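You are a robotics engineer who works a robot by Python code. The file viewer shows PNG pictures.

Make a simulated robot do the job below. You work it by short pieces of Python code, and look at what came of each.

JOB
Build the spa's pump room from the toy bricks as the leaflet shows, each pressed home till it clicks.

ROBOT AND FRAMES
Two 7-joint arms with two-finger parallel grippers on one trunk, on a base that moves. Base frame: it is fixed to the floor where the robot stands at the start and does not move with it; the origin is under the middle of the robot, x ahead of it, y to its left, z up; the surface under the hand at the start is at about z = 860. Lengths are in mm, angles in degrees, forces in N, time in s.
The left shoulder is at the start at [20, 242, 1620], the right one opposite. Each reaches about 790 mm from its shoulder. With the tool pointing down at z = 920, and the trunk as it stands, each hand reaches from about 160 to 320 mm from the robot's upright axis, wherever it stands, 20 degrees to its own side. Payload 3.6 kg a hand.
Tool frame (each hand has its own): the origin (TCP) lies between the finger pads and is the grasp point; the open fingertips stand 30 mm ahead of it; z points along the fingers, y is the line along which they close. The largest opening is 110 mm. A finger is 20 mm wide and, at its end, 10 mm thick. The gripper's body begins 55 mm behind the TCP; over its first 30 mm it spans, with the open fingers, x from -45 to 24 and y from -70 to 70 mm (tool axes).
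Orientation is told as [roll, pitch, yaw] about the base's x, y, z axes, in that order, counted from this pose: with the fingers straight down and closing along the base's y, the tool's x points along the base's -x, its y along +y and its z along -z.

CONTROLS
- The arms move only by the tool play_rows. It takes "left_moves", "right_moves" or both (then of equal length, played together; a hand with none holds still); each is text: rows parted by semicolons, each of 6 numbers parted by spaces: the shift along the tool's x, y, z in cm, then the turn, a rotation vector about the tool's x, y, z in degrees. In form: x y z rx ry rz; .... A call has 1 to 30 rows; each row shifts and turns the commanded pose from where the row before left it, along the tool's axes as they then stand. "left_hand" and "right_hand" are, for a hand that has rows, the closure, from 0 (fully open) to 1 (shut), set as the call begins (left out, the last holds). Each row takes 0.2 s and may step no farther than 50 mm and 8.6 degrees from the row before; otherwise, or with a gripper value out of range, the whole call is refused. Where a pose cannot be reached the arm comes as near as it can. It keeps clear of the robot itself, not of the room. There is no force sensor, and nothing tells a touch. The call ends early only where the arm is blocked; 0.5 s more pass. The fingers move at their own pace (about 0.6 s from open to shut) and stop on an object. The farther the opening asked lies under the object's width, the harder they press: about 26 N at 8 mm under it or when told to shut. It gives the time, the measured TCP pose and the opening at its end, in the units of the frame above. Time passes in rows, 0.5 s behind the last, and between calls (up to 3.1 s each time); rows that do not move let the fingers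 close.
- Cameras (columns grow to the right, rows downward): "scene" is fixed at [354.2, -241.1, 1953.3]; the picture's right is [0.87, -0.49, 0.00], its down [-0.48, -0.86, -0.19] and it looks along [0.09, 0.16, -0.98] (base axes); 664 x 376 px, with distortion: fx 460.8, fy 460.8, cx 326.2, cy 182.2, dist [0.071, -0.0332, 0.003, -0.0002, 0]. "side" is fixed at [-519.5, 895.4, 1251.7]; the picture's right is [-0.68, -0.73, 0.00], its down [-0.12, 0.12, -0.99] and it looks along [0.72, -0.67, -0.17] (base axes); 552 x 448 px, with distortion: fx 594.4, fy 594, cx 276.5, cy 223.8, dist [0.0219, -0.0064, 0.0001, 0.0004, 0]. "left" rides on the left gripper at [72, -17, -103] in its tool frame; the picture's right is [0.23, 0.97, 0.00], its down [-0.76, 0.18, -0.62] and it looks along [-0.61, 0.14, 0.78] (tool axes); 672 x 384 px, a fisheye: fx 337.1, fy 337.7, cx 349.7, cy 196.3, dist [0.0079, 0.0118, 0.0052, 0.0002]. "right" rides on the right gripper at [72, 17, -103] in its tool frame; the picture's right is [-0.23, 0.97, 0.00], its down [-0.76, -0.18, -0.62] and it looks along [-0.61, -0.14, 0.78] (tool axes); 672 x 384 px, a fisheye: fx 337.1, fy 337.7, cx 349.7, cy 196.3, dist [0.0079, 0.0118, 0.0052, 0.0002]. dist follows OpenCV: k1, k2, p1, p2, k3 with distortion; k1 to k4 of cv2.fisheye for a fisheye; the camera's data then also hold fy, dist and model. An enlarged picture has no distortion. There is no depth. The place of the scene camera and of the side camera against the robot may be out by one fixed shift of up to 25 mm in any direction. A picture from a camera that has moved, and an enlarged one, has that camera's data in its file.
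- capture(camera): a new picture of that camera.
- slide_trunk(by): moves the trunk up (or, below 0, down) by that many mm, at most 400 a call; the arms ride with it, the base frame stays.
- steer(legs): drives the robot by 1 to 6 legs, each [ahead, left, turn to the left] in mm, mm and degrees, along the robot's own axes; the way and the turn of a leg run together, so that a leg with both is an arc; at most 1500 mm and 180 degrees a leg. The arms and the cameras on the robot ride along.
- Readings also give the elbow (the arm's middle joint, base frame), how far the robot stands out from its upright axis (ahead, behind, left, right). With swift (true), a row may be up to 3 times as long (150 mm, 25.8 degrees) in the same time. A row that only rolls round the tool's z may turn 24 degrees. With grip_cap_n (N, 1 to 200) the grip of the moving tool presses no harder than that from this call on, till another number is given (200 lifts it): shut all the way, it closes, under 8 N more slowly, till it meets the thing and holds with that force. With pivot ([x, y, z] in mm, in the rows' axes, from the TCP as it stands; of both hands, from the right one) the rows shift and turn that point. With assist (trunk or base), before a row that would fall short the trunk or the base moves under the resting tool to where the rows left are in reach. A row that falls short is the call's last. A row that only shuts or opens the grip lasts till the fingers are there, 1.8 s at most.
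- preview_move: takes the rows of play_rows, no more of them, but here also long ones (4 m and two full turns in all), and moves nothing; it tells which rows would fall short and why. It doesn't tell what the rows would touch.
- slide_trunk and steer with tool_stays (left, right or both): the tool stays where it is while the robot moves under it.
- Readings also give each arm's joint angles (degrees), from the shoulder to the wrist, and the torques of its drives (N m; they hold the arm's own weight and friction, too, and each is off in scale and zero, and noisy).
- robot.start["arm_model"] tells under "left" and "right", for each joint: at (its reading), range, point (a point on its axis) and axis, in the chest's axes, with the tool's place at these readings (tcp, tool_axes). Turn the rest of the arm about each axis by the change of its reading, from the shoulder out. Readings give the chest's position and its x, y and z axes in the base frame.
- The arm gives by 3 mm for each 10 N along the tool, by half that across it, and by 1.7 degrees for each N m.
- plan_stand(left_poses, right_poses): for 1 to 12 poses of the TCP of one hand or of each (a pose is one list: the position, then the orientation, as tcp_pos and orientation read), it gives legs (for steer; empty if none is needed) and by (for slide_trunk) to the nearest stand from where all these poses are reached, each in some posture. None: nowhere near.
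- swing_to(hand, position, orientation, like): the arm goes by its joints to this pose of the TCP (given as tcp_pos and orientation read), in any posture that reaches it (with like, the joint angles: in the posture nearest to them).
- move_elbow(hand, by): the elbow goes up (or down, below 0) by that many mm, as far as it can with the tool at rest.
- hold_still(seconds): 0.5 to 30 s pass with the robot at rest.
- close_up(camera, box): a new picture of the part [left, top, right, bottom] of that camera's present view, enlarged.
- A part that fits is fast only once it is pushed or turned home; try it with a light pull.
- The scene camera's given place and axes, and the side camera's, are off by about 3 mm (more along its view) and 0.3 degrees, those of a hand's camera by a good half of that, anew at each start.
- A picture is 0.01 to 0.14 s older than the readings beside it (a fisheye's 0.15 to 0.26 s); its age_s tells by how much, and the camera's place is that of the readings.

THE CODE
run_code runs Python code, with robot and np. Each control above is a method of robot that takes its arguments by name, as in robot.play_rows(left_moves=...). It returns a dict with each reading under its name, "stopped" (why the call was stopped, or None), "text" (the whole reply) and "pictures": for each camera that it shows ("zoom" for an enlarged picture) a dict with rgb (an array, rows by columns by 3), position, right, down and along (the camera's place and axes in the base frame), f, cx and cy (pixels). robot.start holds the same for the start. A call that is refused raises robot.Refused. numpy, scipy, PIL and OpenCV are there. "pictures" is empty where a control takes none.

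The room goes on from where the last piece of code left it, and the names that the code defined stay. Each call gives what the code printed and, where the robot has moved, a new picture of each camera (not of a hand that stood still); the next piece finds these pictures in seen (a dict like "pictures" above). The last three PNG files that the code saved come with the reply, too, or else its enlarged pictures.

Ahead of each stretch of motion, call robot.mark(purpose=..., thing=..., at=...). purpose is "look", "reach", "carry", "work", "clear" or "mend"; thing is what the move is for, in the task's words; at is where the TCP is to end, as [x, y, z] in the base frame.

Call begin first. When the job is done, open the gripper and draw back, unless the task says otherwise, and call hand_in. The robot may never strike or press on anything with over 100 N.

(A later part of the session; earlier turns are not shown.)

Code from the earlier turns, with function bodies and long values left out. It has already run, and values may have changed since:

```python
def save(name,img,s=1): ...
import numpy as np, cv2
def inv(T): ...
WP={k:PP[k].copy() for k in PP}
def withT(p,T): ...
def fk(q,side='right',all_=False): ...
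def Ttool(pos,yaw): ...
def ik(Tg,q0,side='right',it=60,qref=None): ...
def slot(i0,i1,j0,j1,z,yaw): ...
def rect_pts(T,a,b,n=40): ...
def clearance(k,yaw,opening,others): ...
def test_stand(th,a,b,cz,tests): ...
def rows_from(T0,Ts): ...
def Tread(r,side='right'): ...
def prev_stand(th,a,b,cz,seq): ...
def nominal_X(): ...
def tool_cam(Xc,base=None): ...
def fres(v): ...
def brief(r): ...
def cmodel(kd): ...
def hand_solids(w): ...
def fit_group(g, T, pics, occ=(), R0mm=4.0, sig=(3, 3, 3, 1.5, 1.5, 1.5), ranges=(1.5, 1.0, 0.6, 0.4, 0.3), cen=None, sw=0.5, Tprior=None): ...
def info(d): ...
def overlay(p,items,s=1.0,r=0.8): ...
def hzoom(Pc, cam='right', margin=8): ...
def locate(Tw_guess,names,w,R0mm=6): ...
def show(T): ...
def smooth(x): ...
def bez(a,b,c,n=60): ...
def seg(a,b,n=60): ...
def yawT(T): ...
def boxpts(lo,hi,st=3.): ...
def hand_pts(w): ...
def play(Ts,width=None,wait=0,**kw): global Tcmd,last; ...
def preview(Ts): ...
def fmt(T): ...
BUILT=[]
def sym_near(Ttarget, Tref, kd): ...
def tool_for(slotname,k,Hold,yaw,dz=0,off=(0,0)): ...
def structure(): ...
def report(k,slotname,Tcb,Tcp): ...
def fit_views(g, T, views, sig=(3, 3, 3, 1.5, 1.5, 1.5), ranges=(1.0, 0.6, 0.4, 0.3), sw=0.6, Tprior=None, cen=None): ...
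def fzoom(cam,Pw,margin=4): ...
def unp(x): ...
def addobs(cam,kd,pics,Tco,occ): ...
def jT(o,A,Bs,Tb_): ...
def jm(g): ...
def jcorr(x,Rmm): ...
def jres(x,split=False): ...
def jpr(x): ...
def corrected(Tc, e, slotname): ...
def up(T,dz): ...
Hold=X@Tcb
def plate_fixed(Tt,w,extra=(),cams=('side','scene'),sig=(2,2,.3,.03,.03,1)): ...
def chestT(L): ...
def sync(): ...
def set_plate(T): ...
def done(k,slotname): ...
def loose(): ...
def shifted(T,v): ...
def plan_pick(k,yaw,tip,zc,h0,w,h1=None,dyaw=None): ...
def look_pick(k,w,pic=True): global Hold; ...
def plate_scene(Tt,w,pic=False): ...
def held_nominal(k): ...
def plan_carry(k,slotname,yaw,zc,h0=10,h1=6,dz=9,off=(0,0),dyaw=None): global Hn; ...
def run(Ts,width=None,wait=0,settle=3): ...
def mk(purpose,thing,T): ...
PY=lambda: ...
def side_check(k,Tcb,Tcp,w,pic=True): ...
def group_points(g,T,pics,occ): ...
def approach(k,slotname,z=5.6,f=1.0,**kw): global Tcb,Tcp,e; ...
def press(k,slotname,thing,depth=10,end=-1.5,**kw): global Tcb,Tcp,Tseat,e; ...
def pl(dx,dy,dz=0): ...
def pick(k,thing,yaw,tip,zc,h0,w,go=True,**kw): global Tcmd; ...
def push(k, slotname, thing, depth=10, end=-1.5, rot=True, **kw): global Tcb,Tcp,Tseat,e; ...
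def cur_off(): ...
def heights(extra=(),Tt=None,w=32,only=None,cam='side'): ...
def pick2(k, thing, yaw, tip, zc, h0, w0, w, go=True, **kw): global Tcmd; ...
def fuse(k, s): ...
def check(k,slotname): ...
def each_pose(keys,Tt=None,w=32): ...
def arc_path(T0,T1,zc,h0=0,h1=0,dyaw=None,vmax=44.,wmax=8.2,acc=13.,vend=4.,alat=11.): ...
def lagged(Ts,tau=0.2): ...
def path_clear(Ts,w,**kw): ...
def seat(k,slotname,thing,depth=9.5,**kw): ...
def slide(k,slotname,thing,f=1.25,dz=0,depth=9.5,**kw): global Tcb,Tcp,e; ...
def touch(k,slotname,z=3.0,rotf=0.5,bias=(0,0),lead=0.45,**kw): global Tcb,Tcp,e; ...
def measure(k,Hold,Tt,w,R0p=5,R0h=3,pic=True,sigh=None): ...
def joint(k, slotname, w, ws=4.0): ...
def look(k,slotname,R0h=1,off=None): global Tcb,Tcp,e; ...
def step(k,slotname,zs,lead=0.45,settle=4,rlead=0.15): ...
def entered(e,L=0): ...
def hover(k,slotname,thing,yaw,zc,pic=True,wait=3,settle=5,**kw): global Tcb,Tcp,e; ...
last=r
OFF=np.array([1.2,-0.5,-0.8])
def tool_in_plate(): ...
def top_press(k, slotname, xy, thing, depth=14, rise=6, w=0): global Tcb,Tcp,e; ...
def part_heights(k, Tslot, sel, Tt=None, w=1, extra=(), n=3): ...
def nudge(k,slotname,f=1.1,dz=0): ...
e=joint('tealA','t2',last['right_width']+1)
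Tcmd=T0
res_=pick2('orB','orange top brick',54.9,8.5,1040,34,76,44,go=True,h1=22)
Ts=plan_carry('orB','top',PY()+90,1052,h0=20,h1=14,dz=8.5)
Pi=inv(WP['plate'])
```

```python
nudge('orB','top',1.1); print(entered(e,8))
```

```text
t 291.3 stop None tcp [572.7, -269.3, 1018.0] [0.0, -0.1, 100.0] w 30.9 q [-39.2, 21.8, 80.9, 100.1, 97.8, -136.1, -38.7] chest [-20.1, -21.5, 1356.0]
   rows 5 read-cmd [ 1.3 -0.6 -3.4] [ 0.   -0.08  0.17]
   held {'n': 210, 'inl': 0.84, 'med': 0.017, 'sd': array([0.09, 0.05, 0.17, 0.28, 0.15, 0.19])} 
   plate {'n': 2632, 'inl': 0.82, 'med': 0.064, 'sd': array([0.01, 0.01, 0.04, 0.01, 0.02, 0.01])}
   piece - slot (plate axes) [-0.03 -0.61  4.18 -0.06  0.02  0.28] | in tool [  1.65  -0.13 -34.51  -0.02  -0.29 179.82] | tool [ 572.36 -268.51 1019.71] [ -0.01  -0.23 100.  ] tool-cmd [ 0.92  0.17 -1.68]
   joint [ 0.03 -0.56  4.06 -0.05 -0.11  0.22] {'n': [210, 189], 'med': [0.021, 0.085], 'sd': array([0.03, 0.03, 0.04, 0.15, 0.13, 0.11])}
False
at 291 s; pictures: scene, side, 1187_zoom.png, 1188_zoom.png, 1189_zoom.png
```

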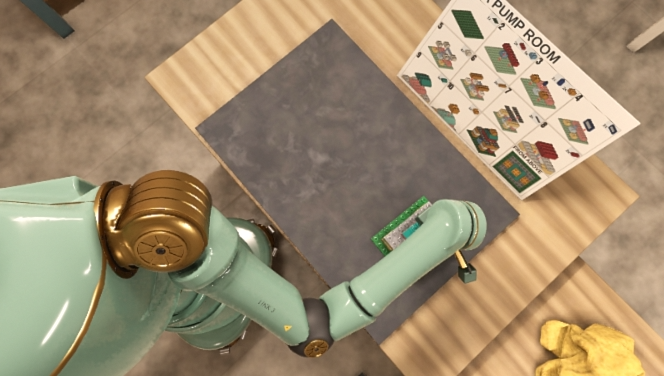

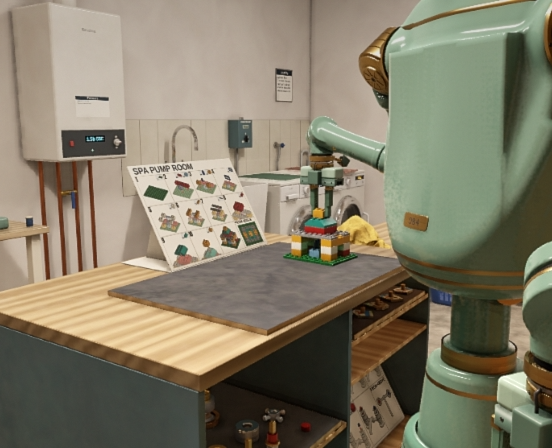

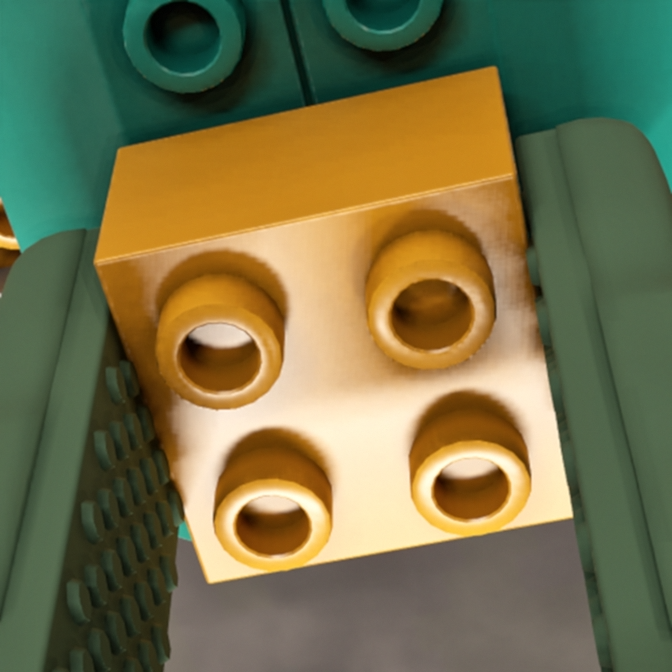

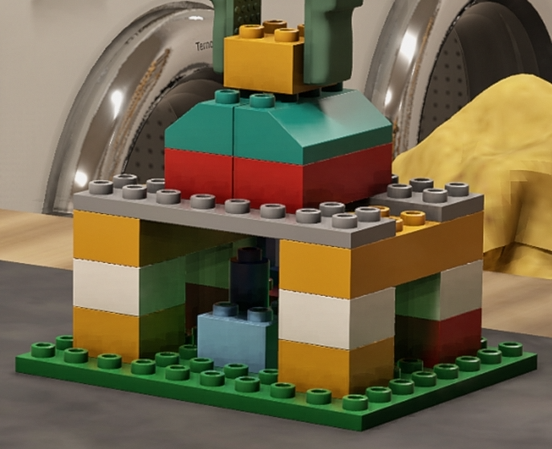

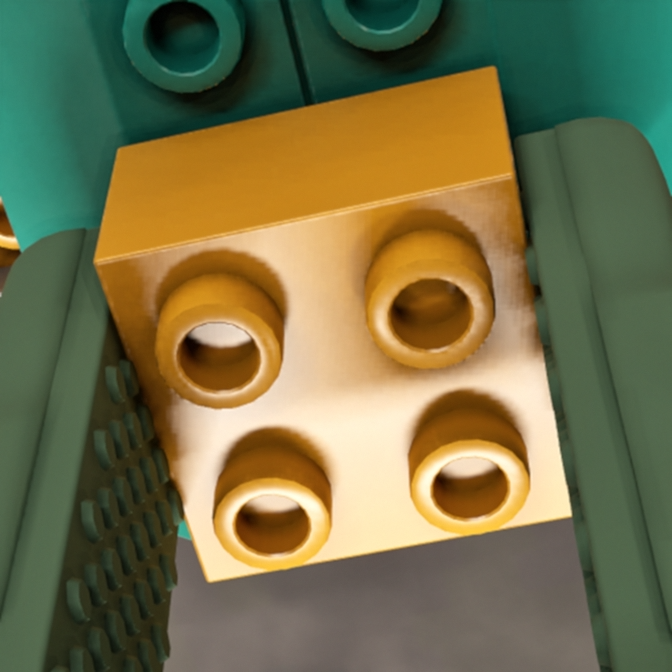

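```python
nudge('orB','top',0.75,dz=-1.2); print(entered(e,8))
```

```text
t 292.4 stop None tcp [573.8, -268.4, 1017.1] [-0.1, 0.0, 99.9] w 30.9 q [-39.0, 21.7, 80.8, 100.1, 97.5, -135.9, -38.8] chest [-20.3, -21.4, 1356.0]
   rows 5 read-cmd [ 2.5 -0.1 -3.1] [-0.1   0.02  0.23]
   held {'n': 210, 'inl': 0.85, 'med': 0.019, 'sd': array([0.09, 0.05, 0.17, 0.28, 0.15, 0.19])} 
   plate {'n': 2634, 'inl': 0.82, 'med': 0.063, 'sd': array([0.01, 0.01, 0.04, 0.01, 0.02, 0.01])}
   piece - slot (plate axes) [-0.01 -0.01  3.39 -0.11  0.    0.14] | in tool [  1.69  -0.15 -34.61  -0.04  -0.29 179.81] | tool [ 572.23 -267.94 1019.01] [-0.03 -0.18 99.86] tool-cmd [ 0.89  0.34 -1.18]
   joint [-0.02  0.01  3.35 -0.14 -0.05  0.15] {'n': [210, 179], 'med': [0.029, 0.1], 'sd': array([0.03, 0.04, 0.04, 0.17, 0.13, 0.12])}
True
at 292 s; pictures: scene, side, 1196_zoom.png, 1197_zoom.png, 1198_zoom.png
```

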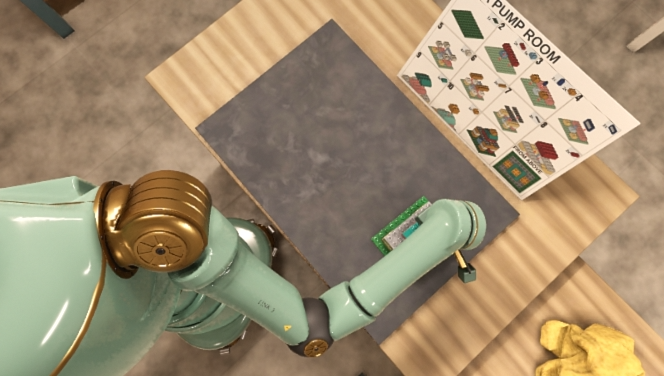

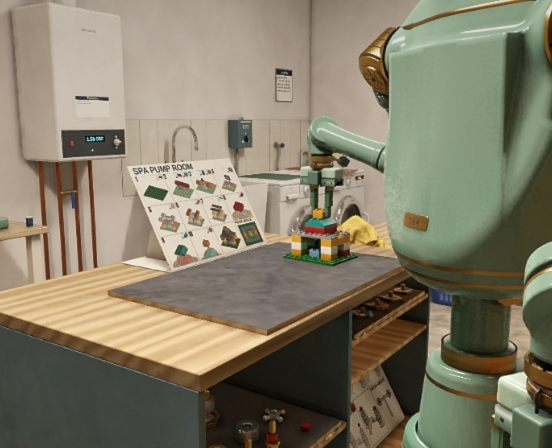

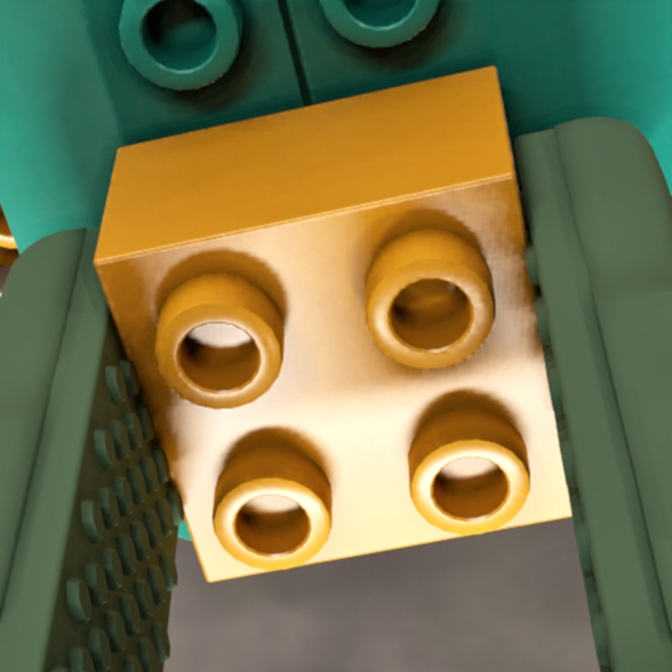

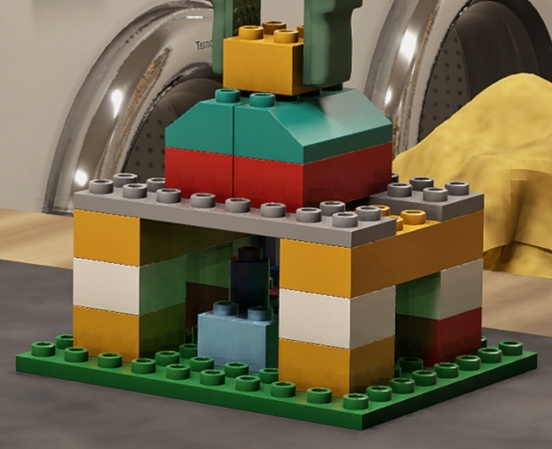

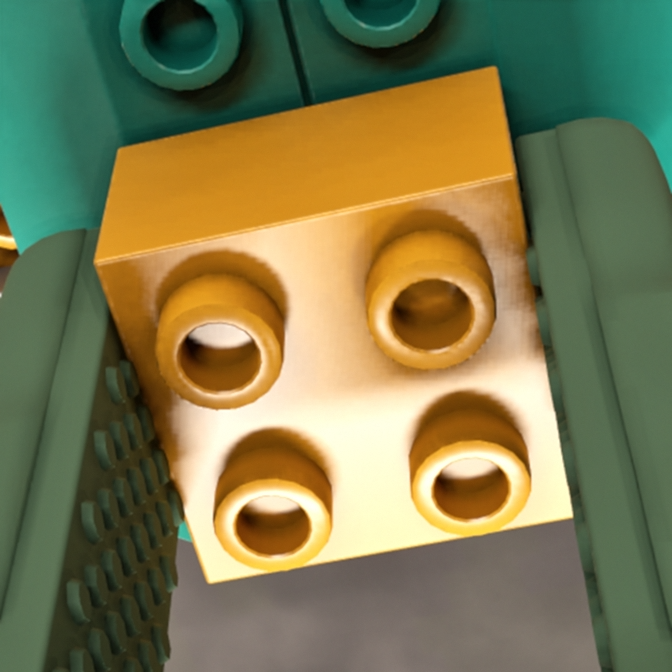

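```python
push('orB','top','orange top brick',depth=11,pic=False); e=joint('orB','top',last['right_width']+1); _=check('orB','top')
```

```text
t 294.7 stop None tcp [573.7, -269.6, 1013.9] [-0.3, 0.0, 99.9] w 31.0 q [-38.7, 21.4, 80.6, 99.9, 96.4, -134.8, -39.9] chest [-19.5, -22.2, 1355.7]
   rows 11 read-cmd [ 2.3 -1.3 -1.4] [-0.34  0.14  0.23]
   torques [-5.48, 7.36, 3.83, 2.98, -0.14, -0.18, -0.07]
   held {'n': 210, 'inl': 0.86, 'med': 0.026, 'sd': array([0.09, 0.05, 0.17, 0.29, 0.16, 0.2 ])} 
   plate {'n': 2595, 'inl': 0.84, 'med': 0.067, 'sd': array([0.01, 0.01, 0.03, 0.01, 0.02, 0.01])}
   piece - slot (plate axes) [-0.06 -0.01  0.12  0.04 -0.1   0.15] | in tool [  1.68  -0.11 -34.38  -0.21  -0.13 179.76] | tool [ 572.06 -267.95 1015.52] [-0.31 -0.17 99.92] tool-cmd [0.68 0.4  0.18]
   side camera sees the piece shifted right -0.05, down 0.26 [0.127] [0.15] [137]
   joint [-0.08  0.08 -0.09 -0.06  0.03  0.24] {'n': [182, 137], 'med': [0.049, 0.145], 'sd': array([0.05, 0.04, 0.06, 0.2 , 0.19, 0.14])}
   heights {'plate': (-0.06, 780), 'lb': (-0.2, 119), 'redD': (0.06, 6), 'redC': (0.25, 40), 'rnd': (-0.21, 100), 'orA': (0.29, 44), 'orC': (0.3, 49), 'win': None, 'whD': (-0.1, 56), 'whC': (-0.24, 70), 'whA': None, 'whB': (0.24, 65), 'longB': (-0.05, 161), 'longA': (0.06, 79), 'greyB': (-0.07, 178), 'greyA': (-0.07, 495), 'redA': (-0.0, 12), 'redB': (0.33, 126), 'tealB': (0.06, 86), 'tealA': (0.08, 243), 'orB': (-0.13, 136)}
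at 295 s; pictures: scene, right, side, b.png
```

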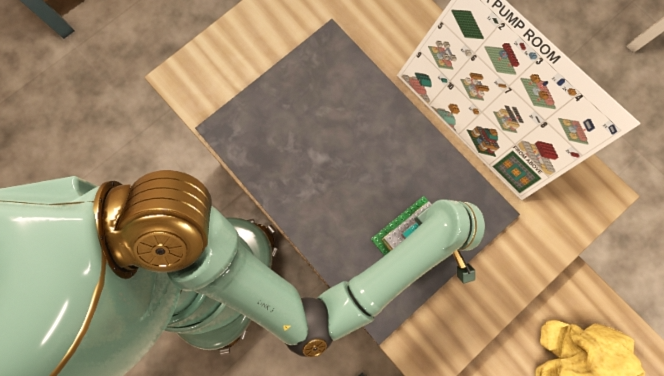

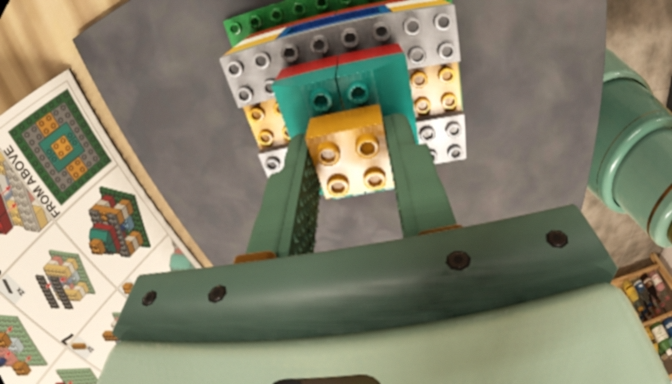

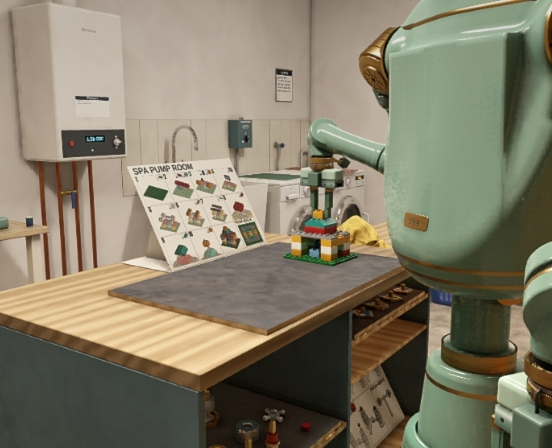

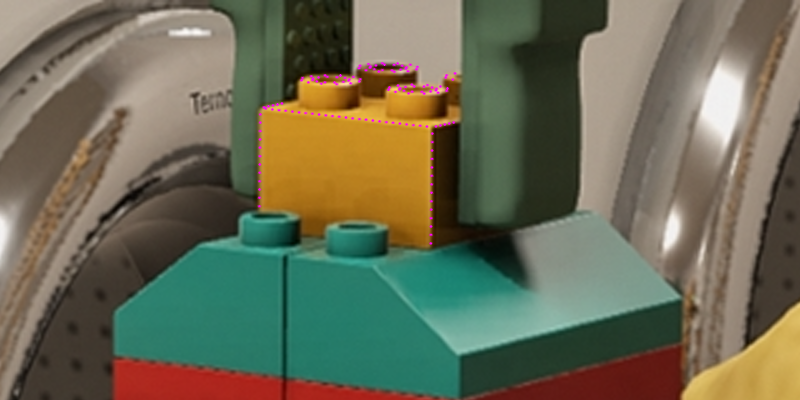

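```python
done('orB','top')
T0=Tcmd.copy();T1=up(T0,1.0);Tend=Ttool(np.array([470.,-30.,1085.]),PY()+90)
Ts=[T1]*2+arc_path(T1,Tend,1085,h0=40,h1=0)
Pi=inv(WP['plate'])
print(np.array([np.r_[T[:3,3],yawT(T),(Pi@shifted(T,OFF))[:3,3]-[0,0,31.4]] for T in Ts]).round(1))
print(path_clear([shifted(T,OFF) for T in Ts],60)); ok=preview(Ts); print(ok)
if ok is True:
    mk('clear','finished pump room',Tend);run(Ts,110,wait=1,settle=2)
```

```text
[[ 571.4 -268.3 1016.3   99.7    0.    -2.8  111.9]
 [ 571.4 -268.3 1016.3   99.7    0.    -2.8  111.9]
 [ 571.4 -268.3 1028.3   99.7    0.    -2.8  123.9]
 [ 571.4 -268.3 1049.    99.7    0.    -2.8  144.5]
 [ 570.8 -267.  1064.6   99.7   -0.3   -1.3  160.2]
 [ 566.9 -257.7 1076.1   99.7   -2.7    8.5  171.6]
 [ 557.8 -236.5 1083.8   99.7   -8.1   30.9  179.4]
 [ 543.9 -203.6 1086.    99.6  -16.4   65.6  181.6]
 [ 527.8 -165.8 1086.    99.6  -26.   105.6  181.6]
 [ 511.7 -128.1 1086.    99.6  -35.6  145.5  181.6]
 [ 497.6  -94.9 1086.    99.6  -44.   180.5  181.6]
 [ 486.4  -68.5 1086.    99.5  -50.7  208.5  181.6]
 [ 478.   -48.8 1086.    99.5  -55.7  229.2  181.6]
 [ 472.6  -36.  1086.    99.5  -59.   242.7  181.6]
 [ 470.   -30.  1085.    99.5  -60.5  249.1  180.6]]
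{'tealB': (1.3, 1.3, 0.0), 'tealA': (1.3, 1.3, 0.0)}
True
t 299.1 stop None tcp [471.8, -31.8, 1081.3] [0.0, 0.2, 99.8] w 109.7 q [-50.8, 44.3, 53.6, 137.1, 112.8, -129.5, 25.1] chest [-20.8, -21.1, 1356.6]
   rows 18 read-cmd [ 1.8 -1.8 -3.7] [0.   0.2  0.27]
at 299 s; pictures: scene, right, side
```

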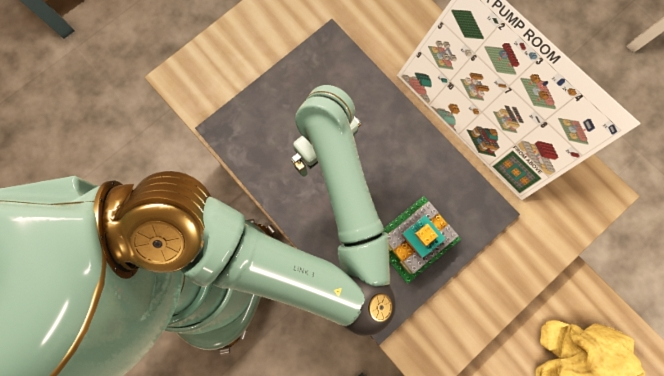

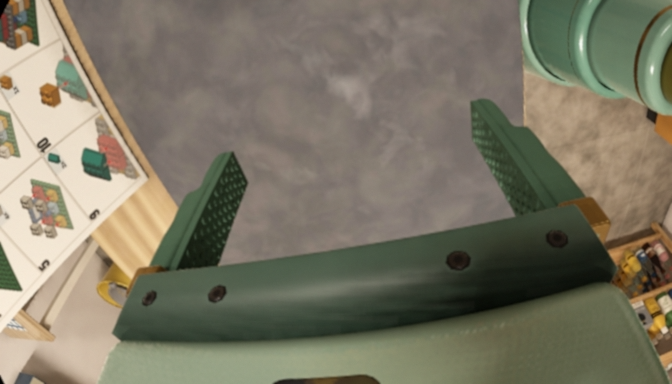

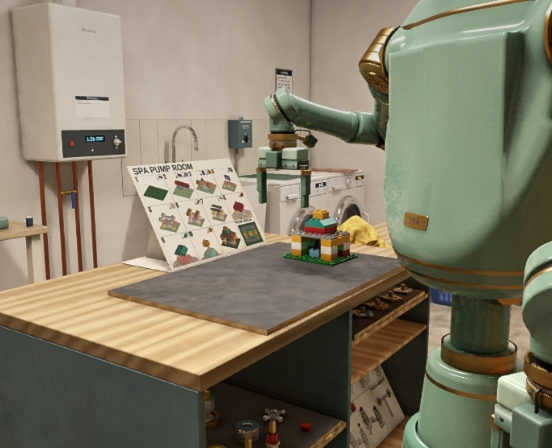

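```python
p,_=heights(); save('f1.png',p['rgb'],2)
r=robot.close_up(camera='scene',box=[365,135,560,290]); save('f2.png',r['pictures']['zoom']['rgb'],1.8)
r=robot.close_up(camera='side',box=[205,215,262,262]); save('f3.png',r['pictures']['zoom']['rgb'],1.6)
print(len(BUILT),loose(),WP['plate'][:3,3].round(1),PY())
```

```text
heights {'plate': (-0.06, 780), 'lb': (-0.0, 127), 'redD': (0.07, 6), 'redC': (-0.0, 24), 'rnd': (-0.21, 100), 'orA': (0.29, 44), 'orC': (0.32, 49), 'win': None, 'whD': (0.0, 28), 'whC': (-0.23, 70), 'whA': None, 'whB': (0.23, 65), 'longB': (-0.05, 161), 'longA': (0.08, 79), 'greyB': (-0.06, 178), 'greyA': (-0.06, 495), 'redA': (-0.0, 12), 'redB': (0.28, 75), 'tealB': (0.05, 86), 'tealA': (0.09, 254), 'orB': (-0.0, 201)}
20 [] [ 572.1 -266.1  872.2] 9.533291418731316
at 299 s; pictures: f1.png, f2.png, f3.png
```

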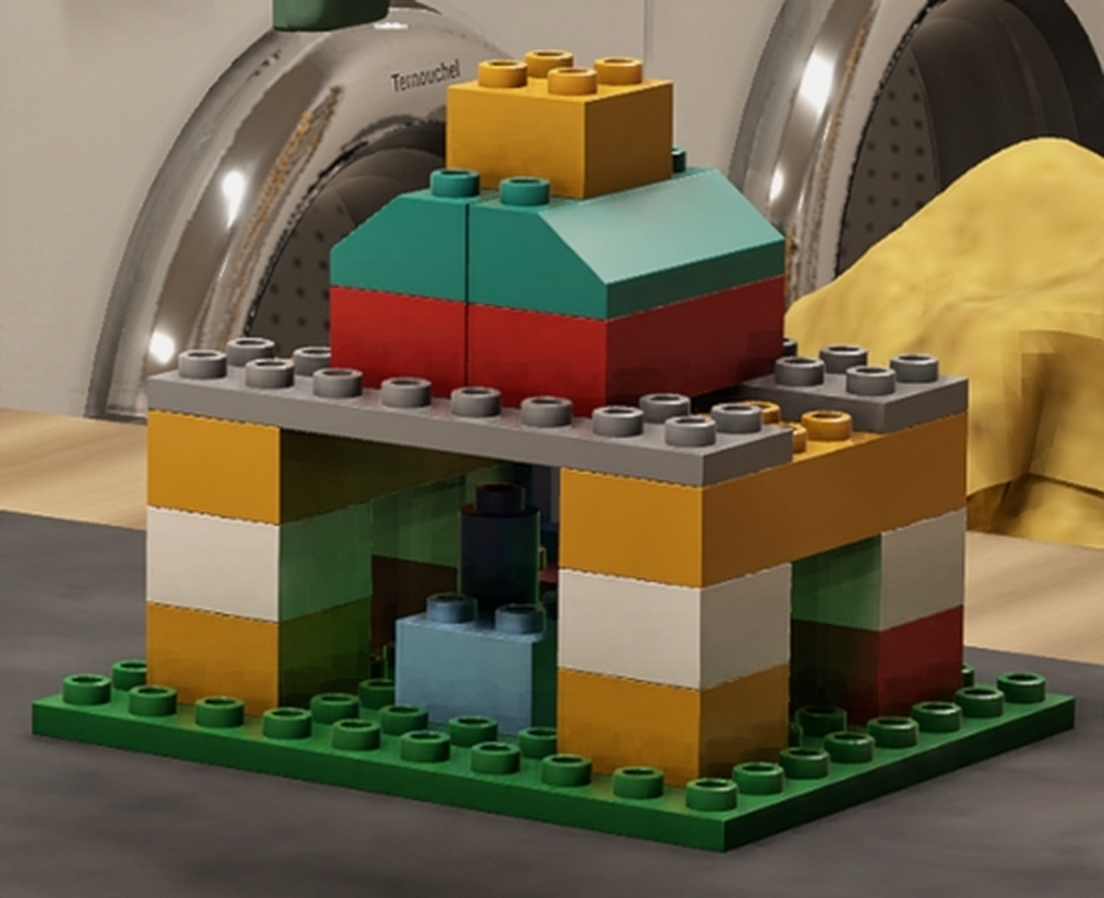

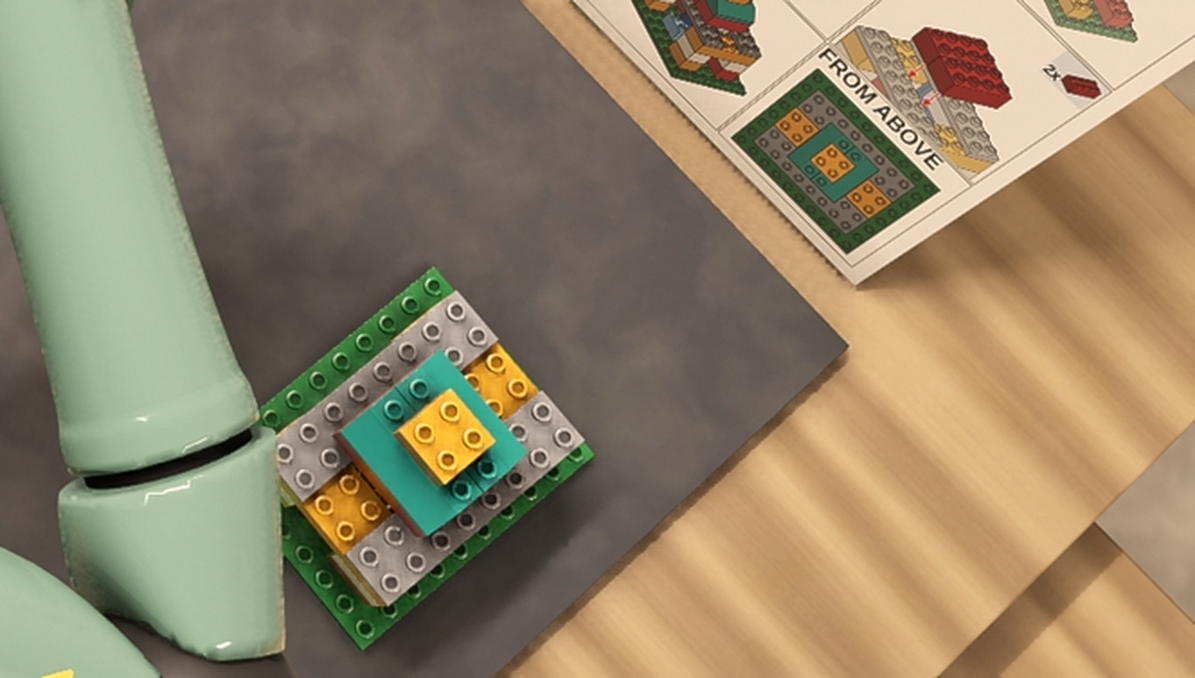

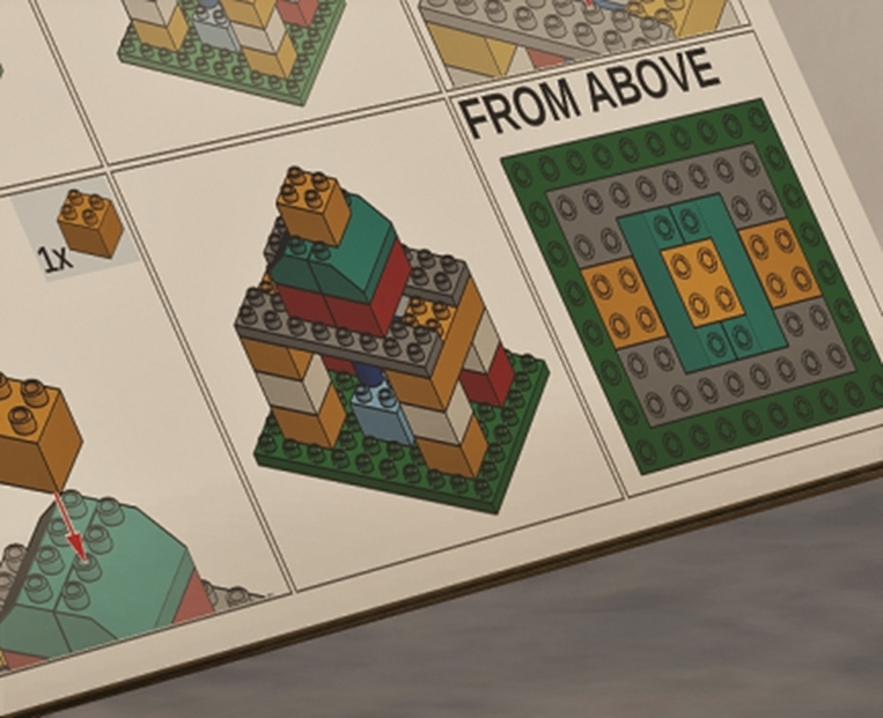

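Request:
hand_in()

```text
Handed in.
```

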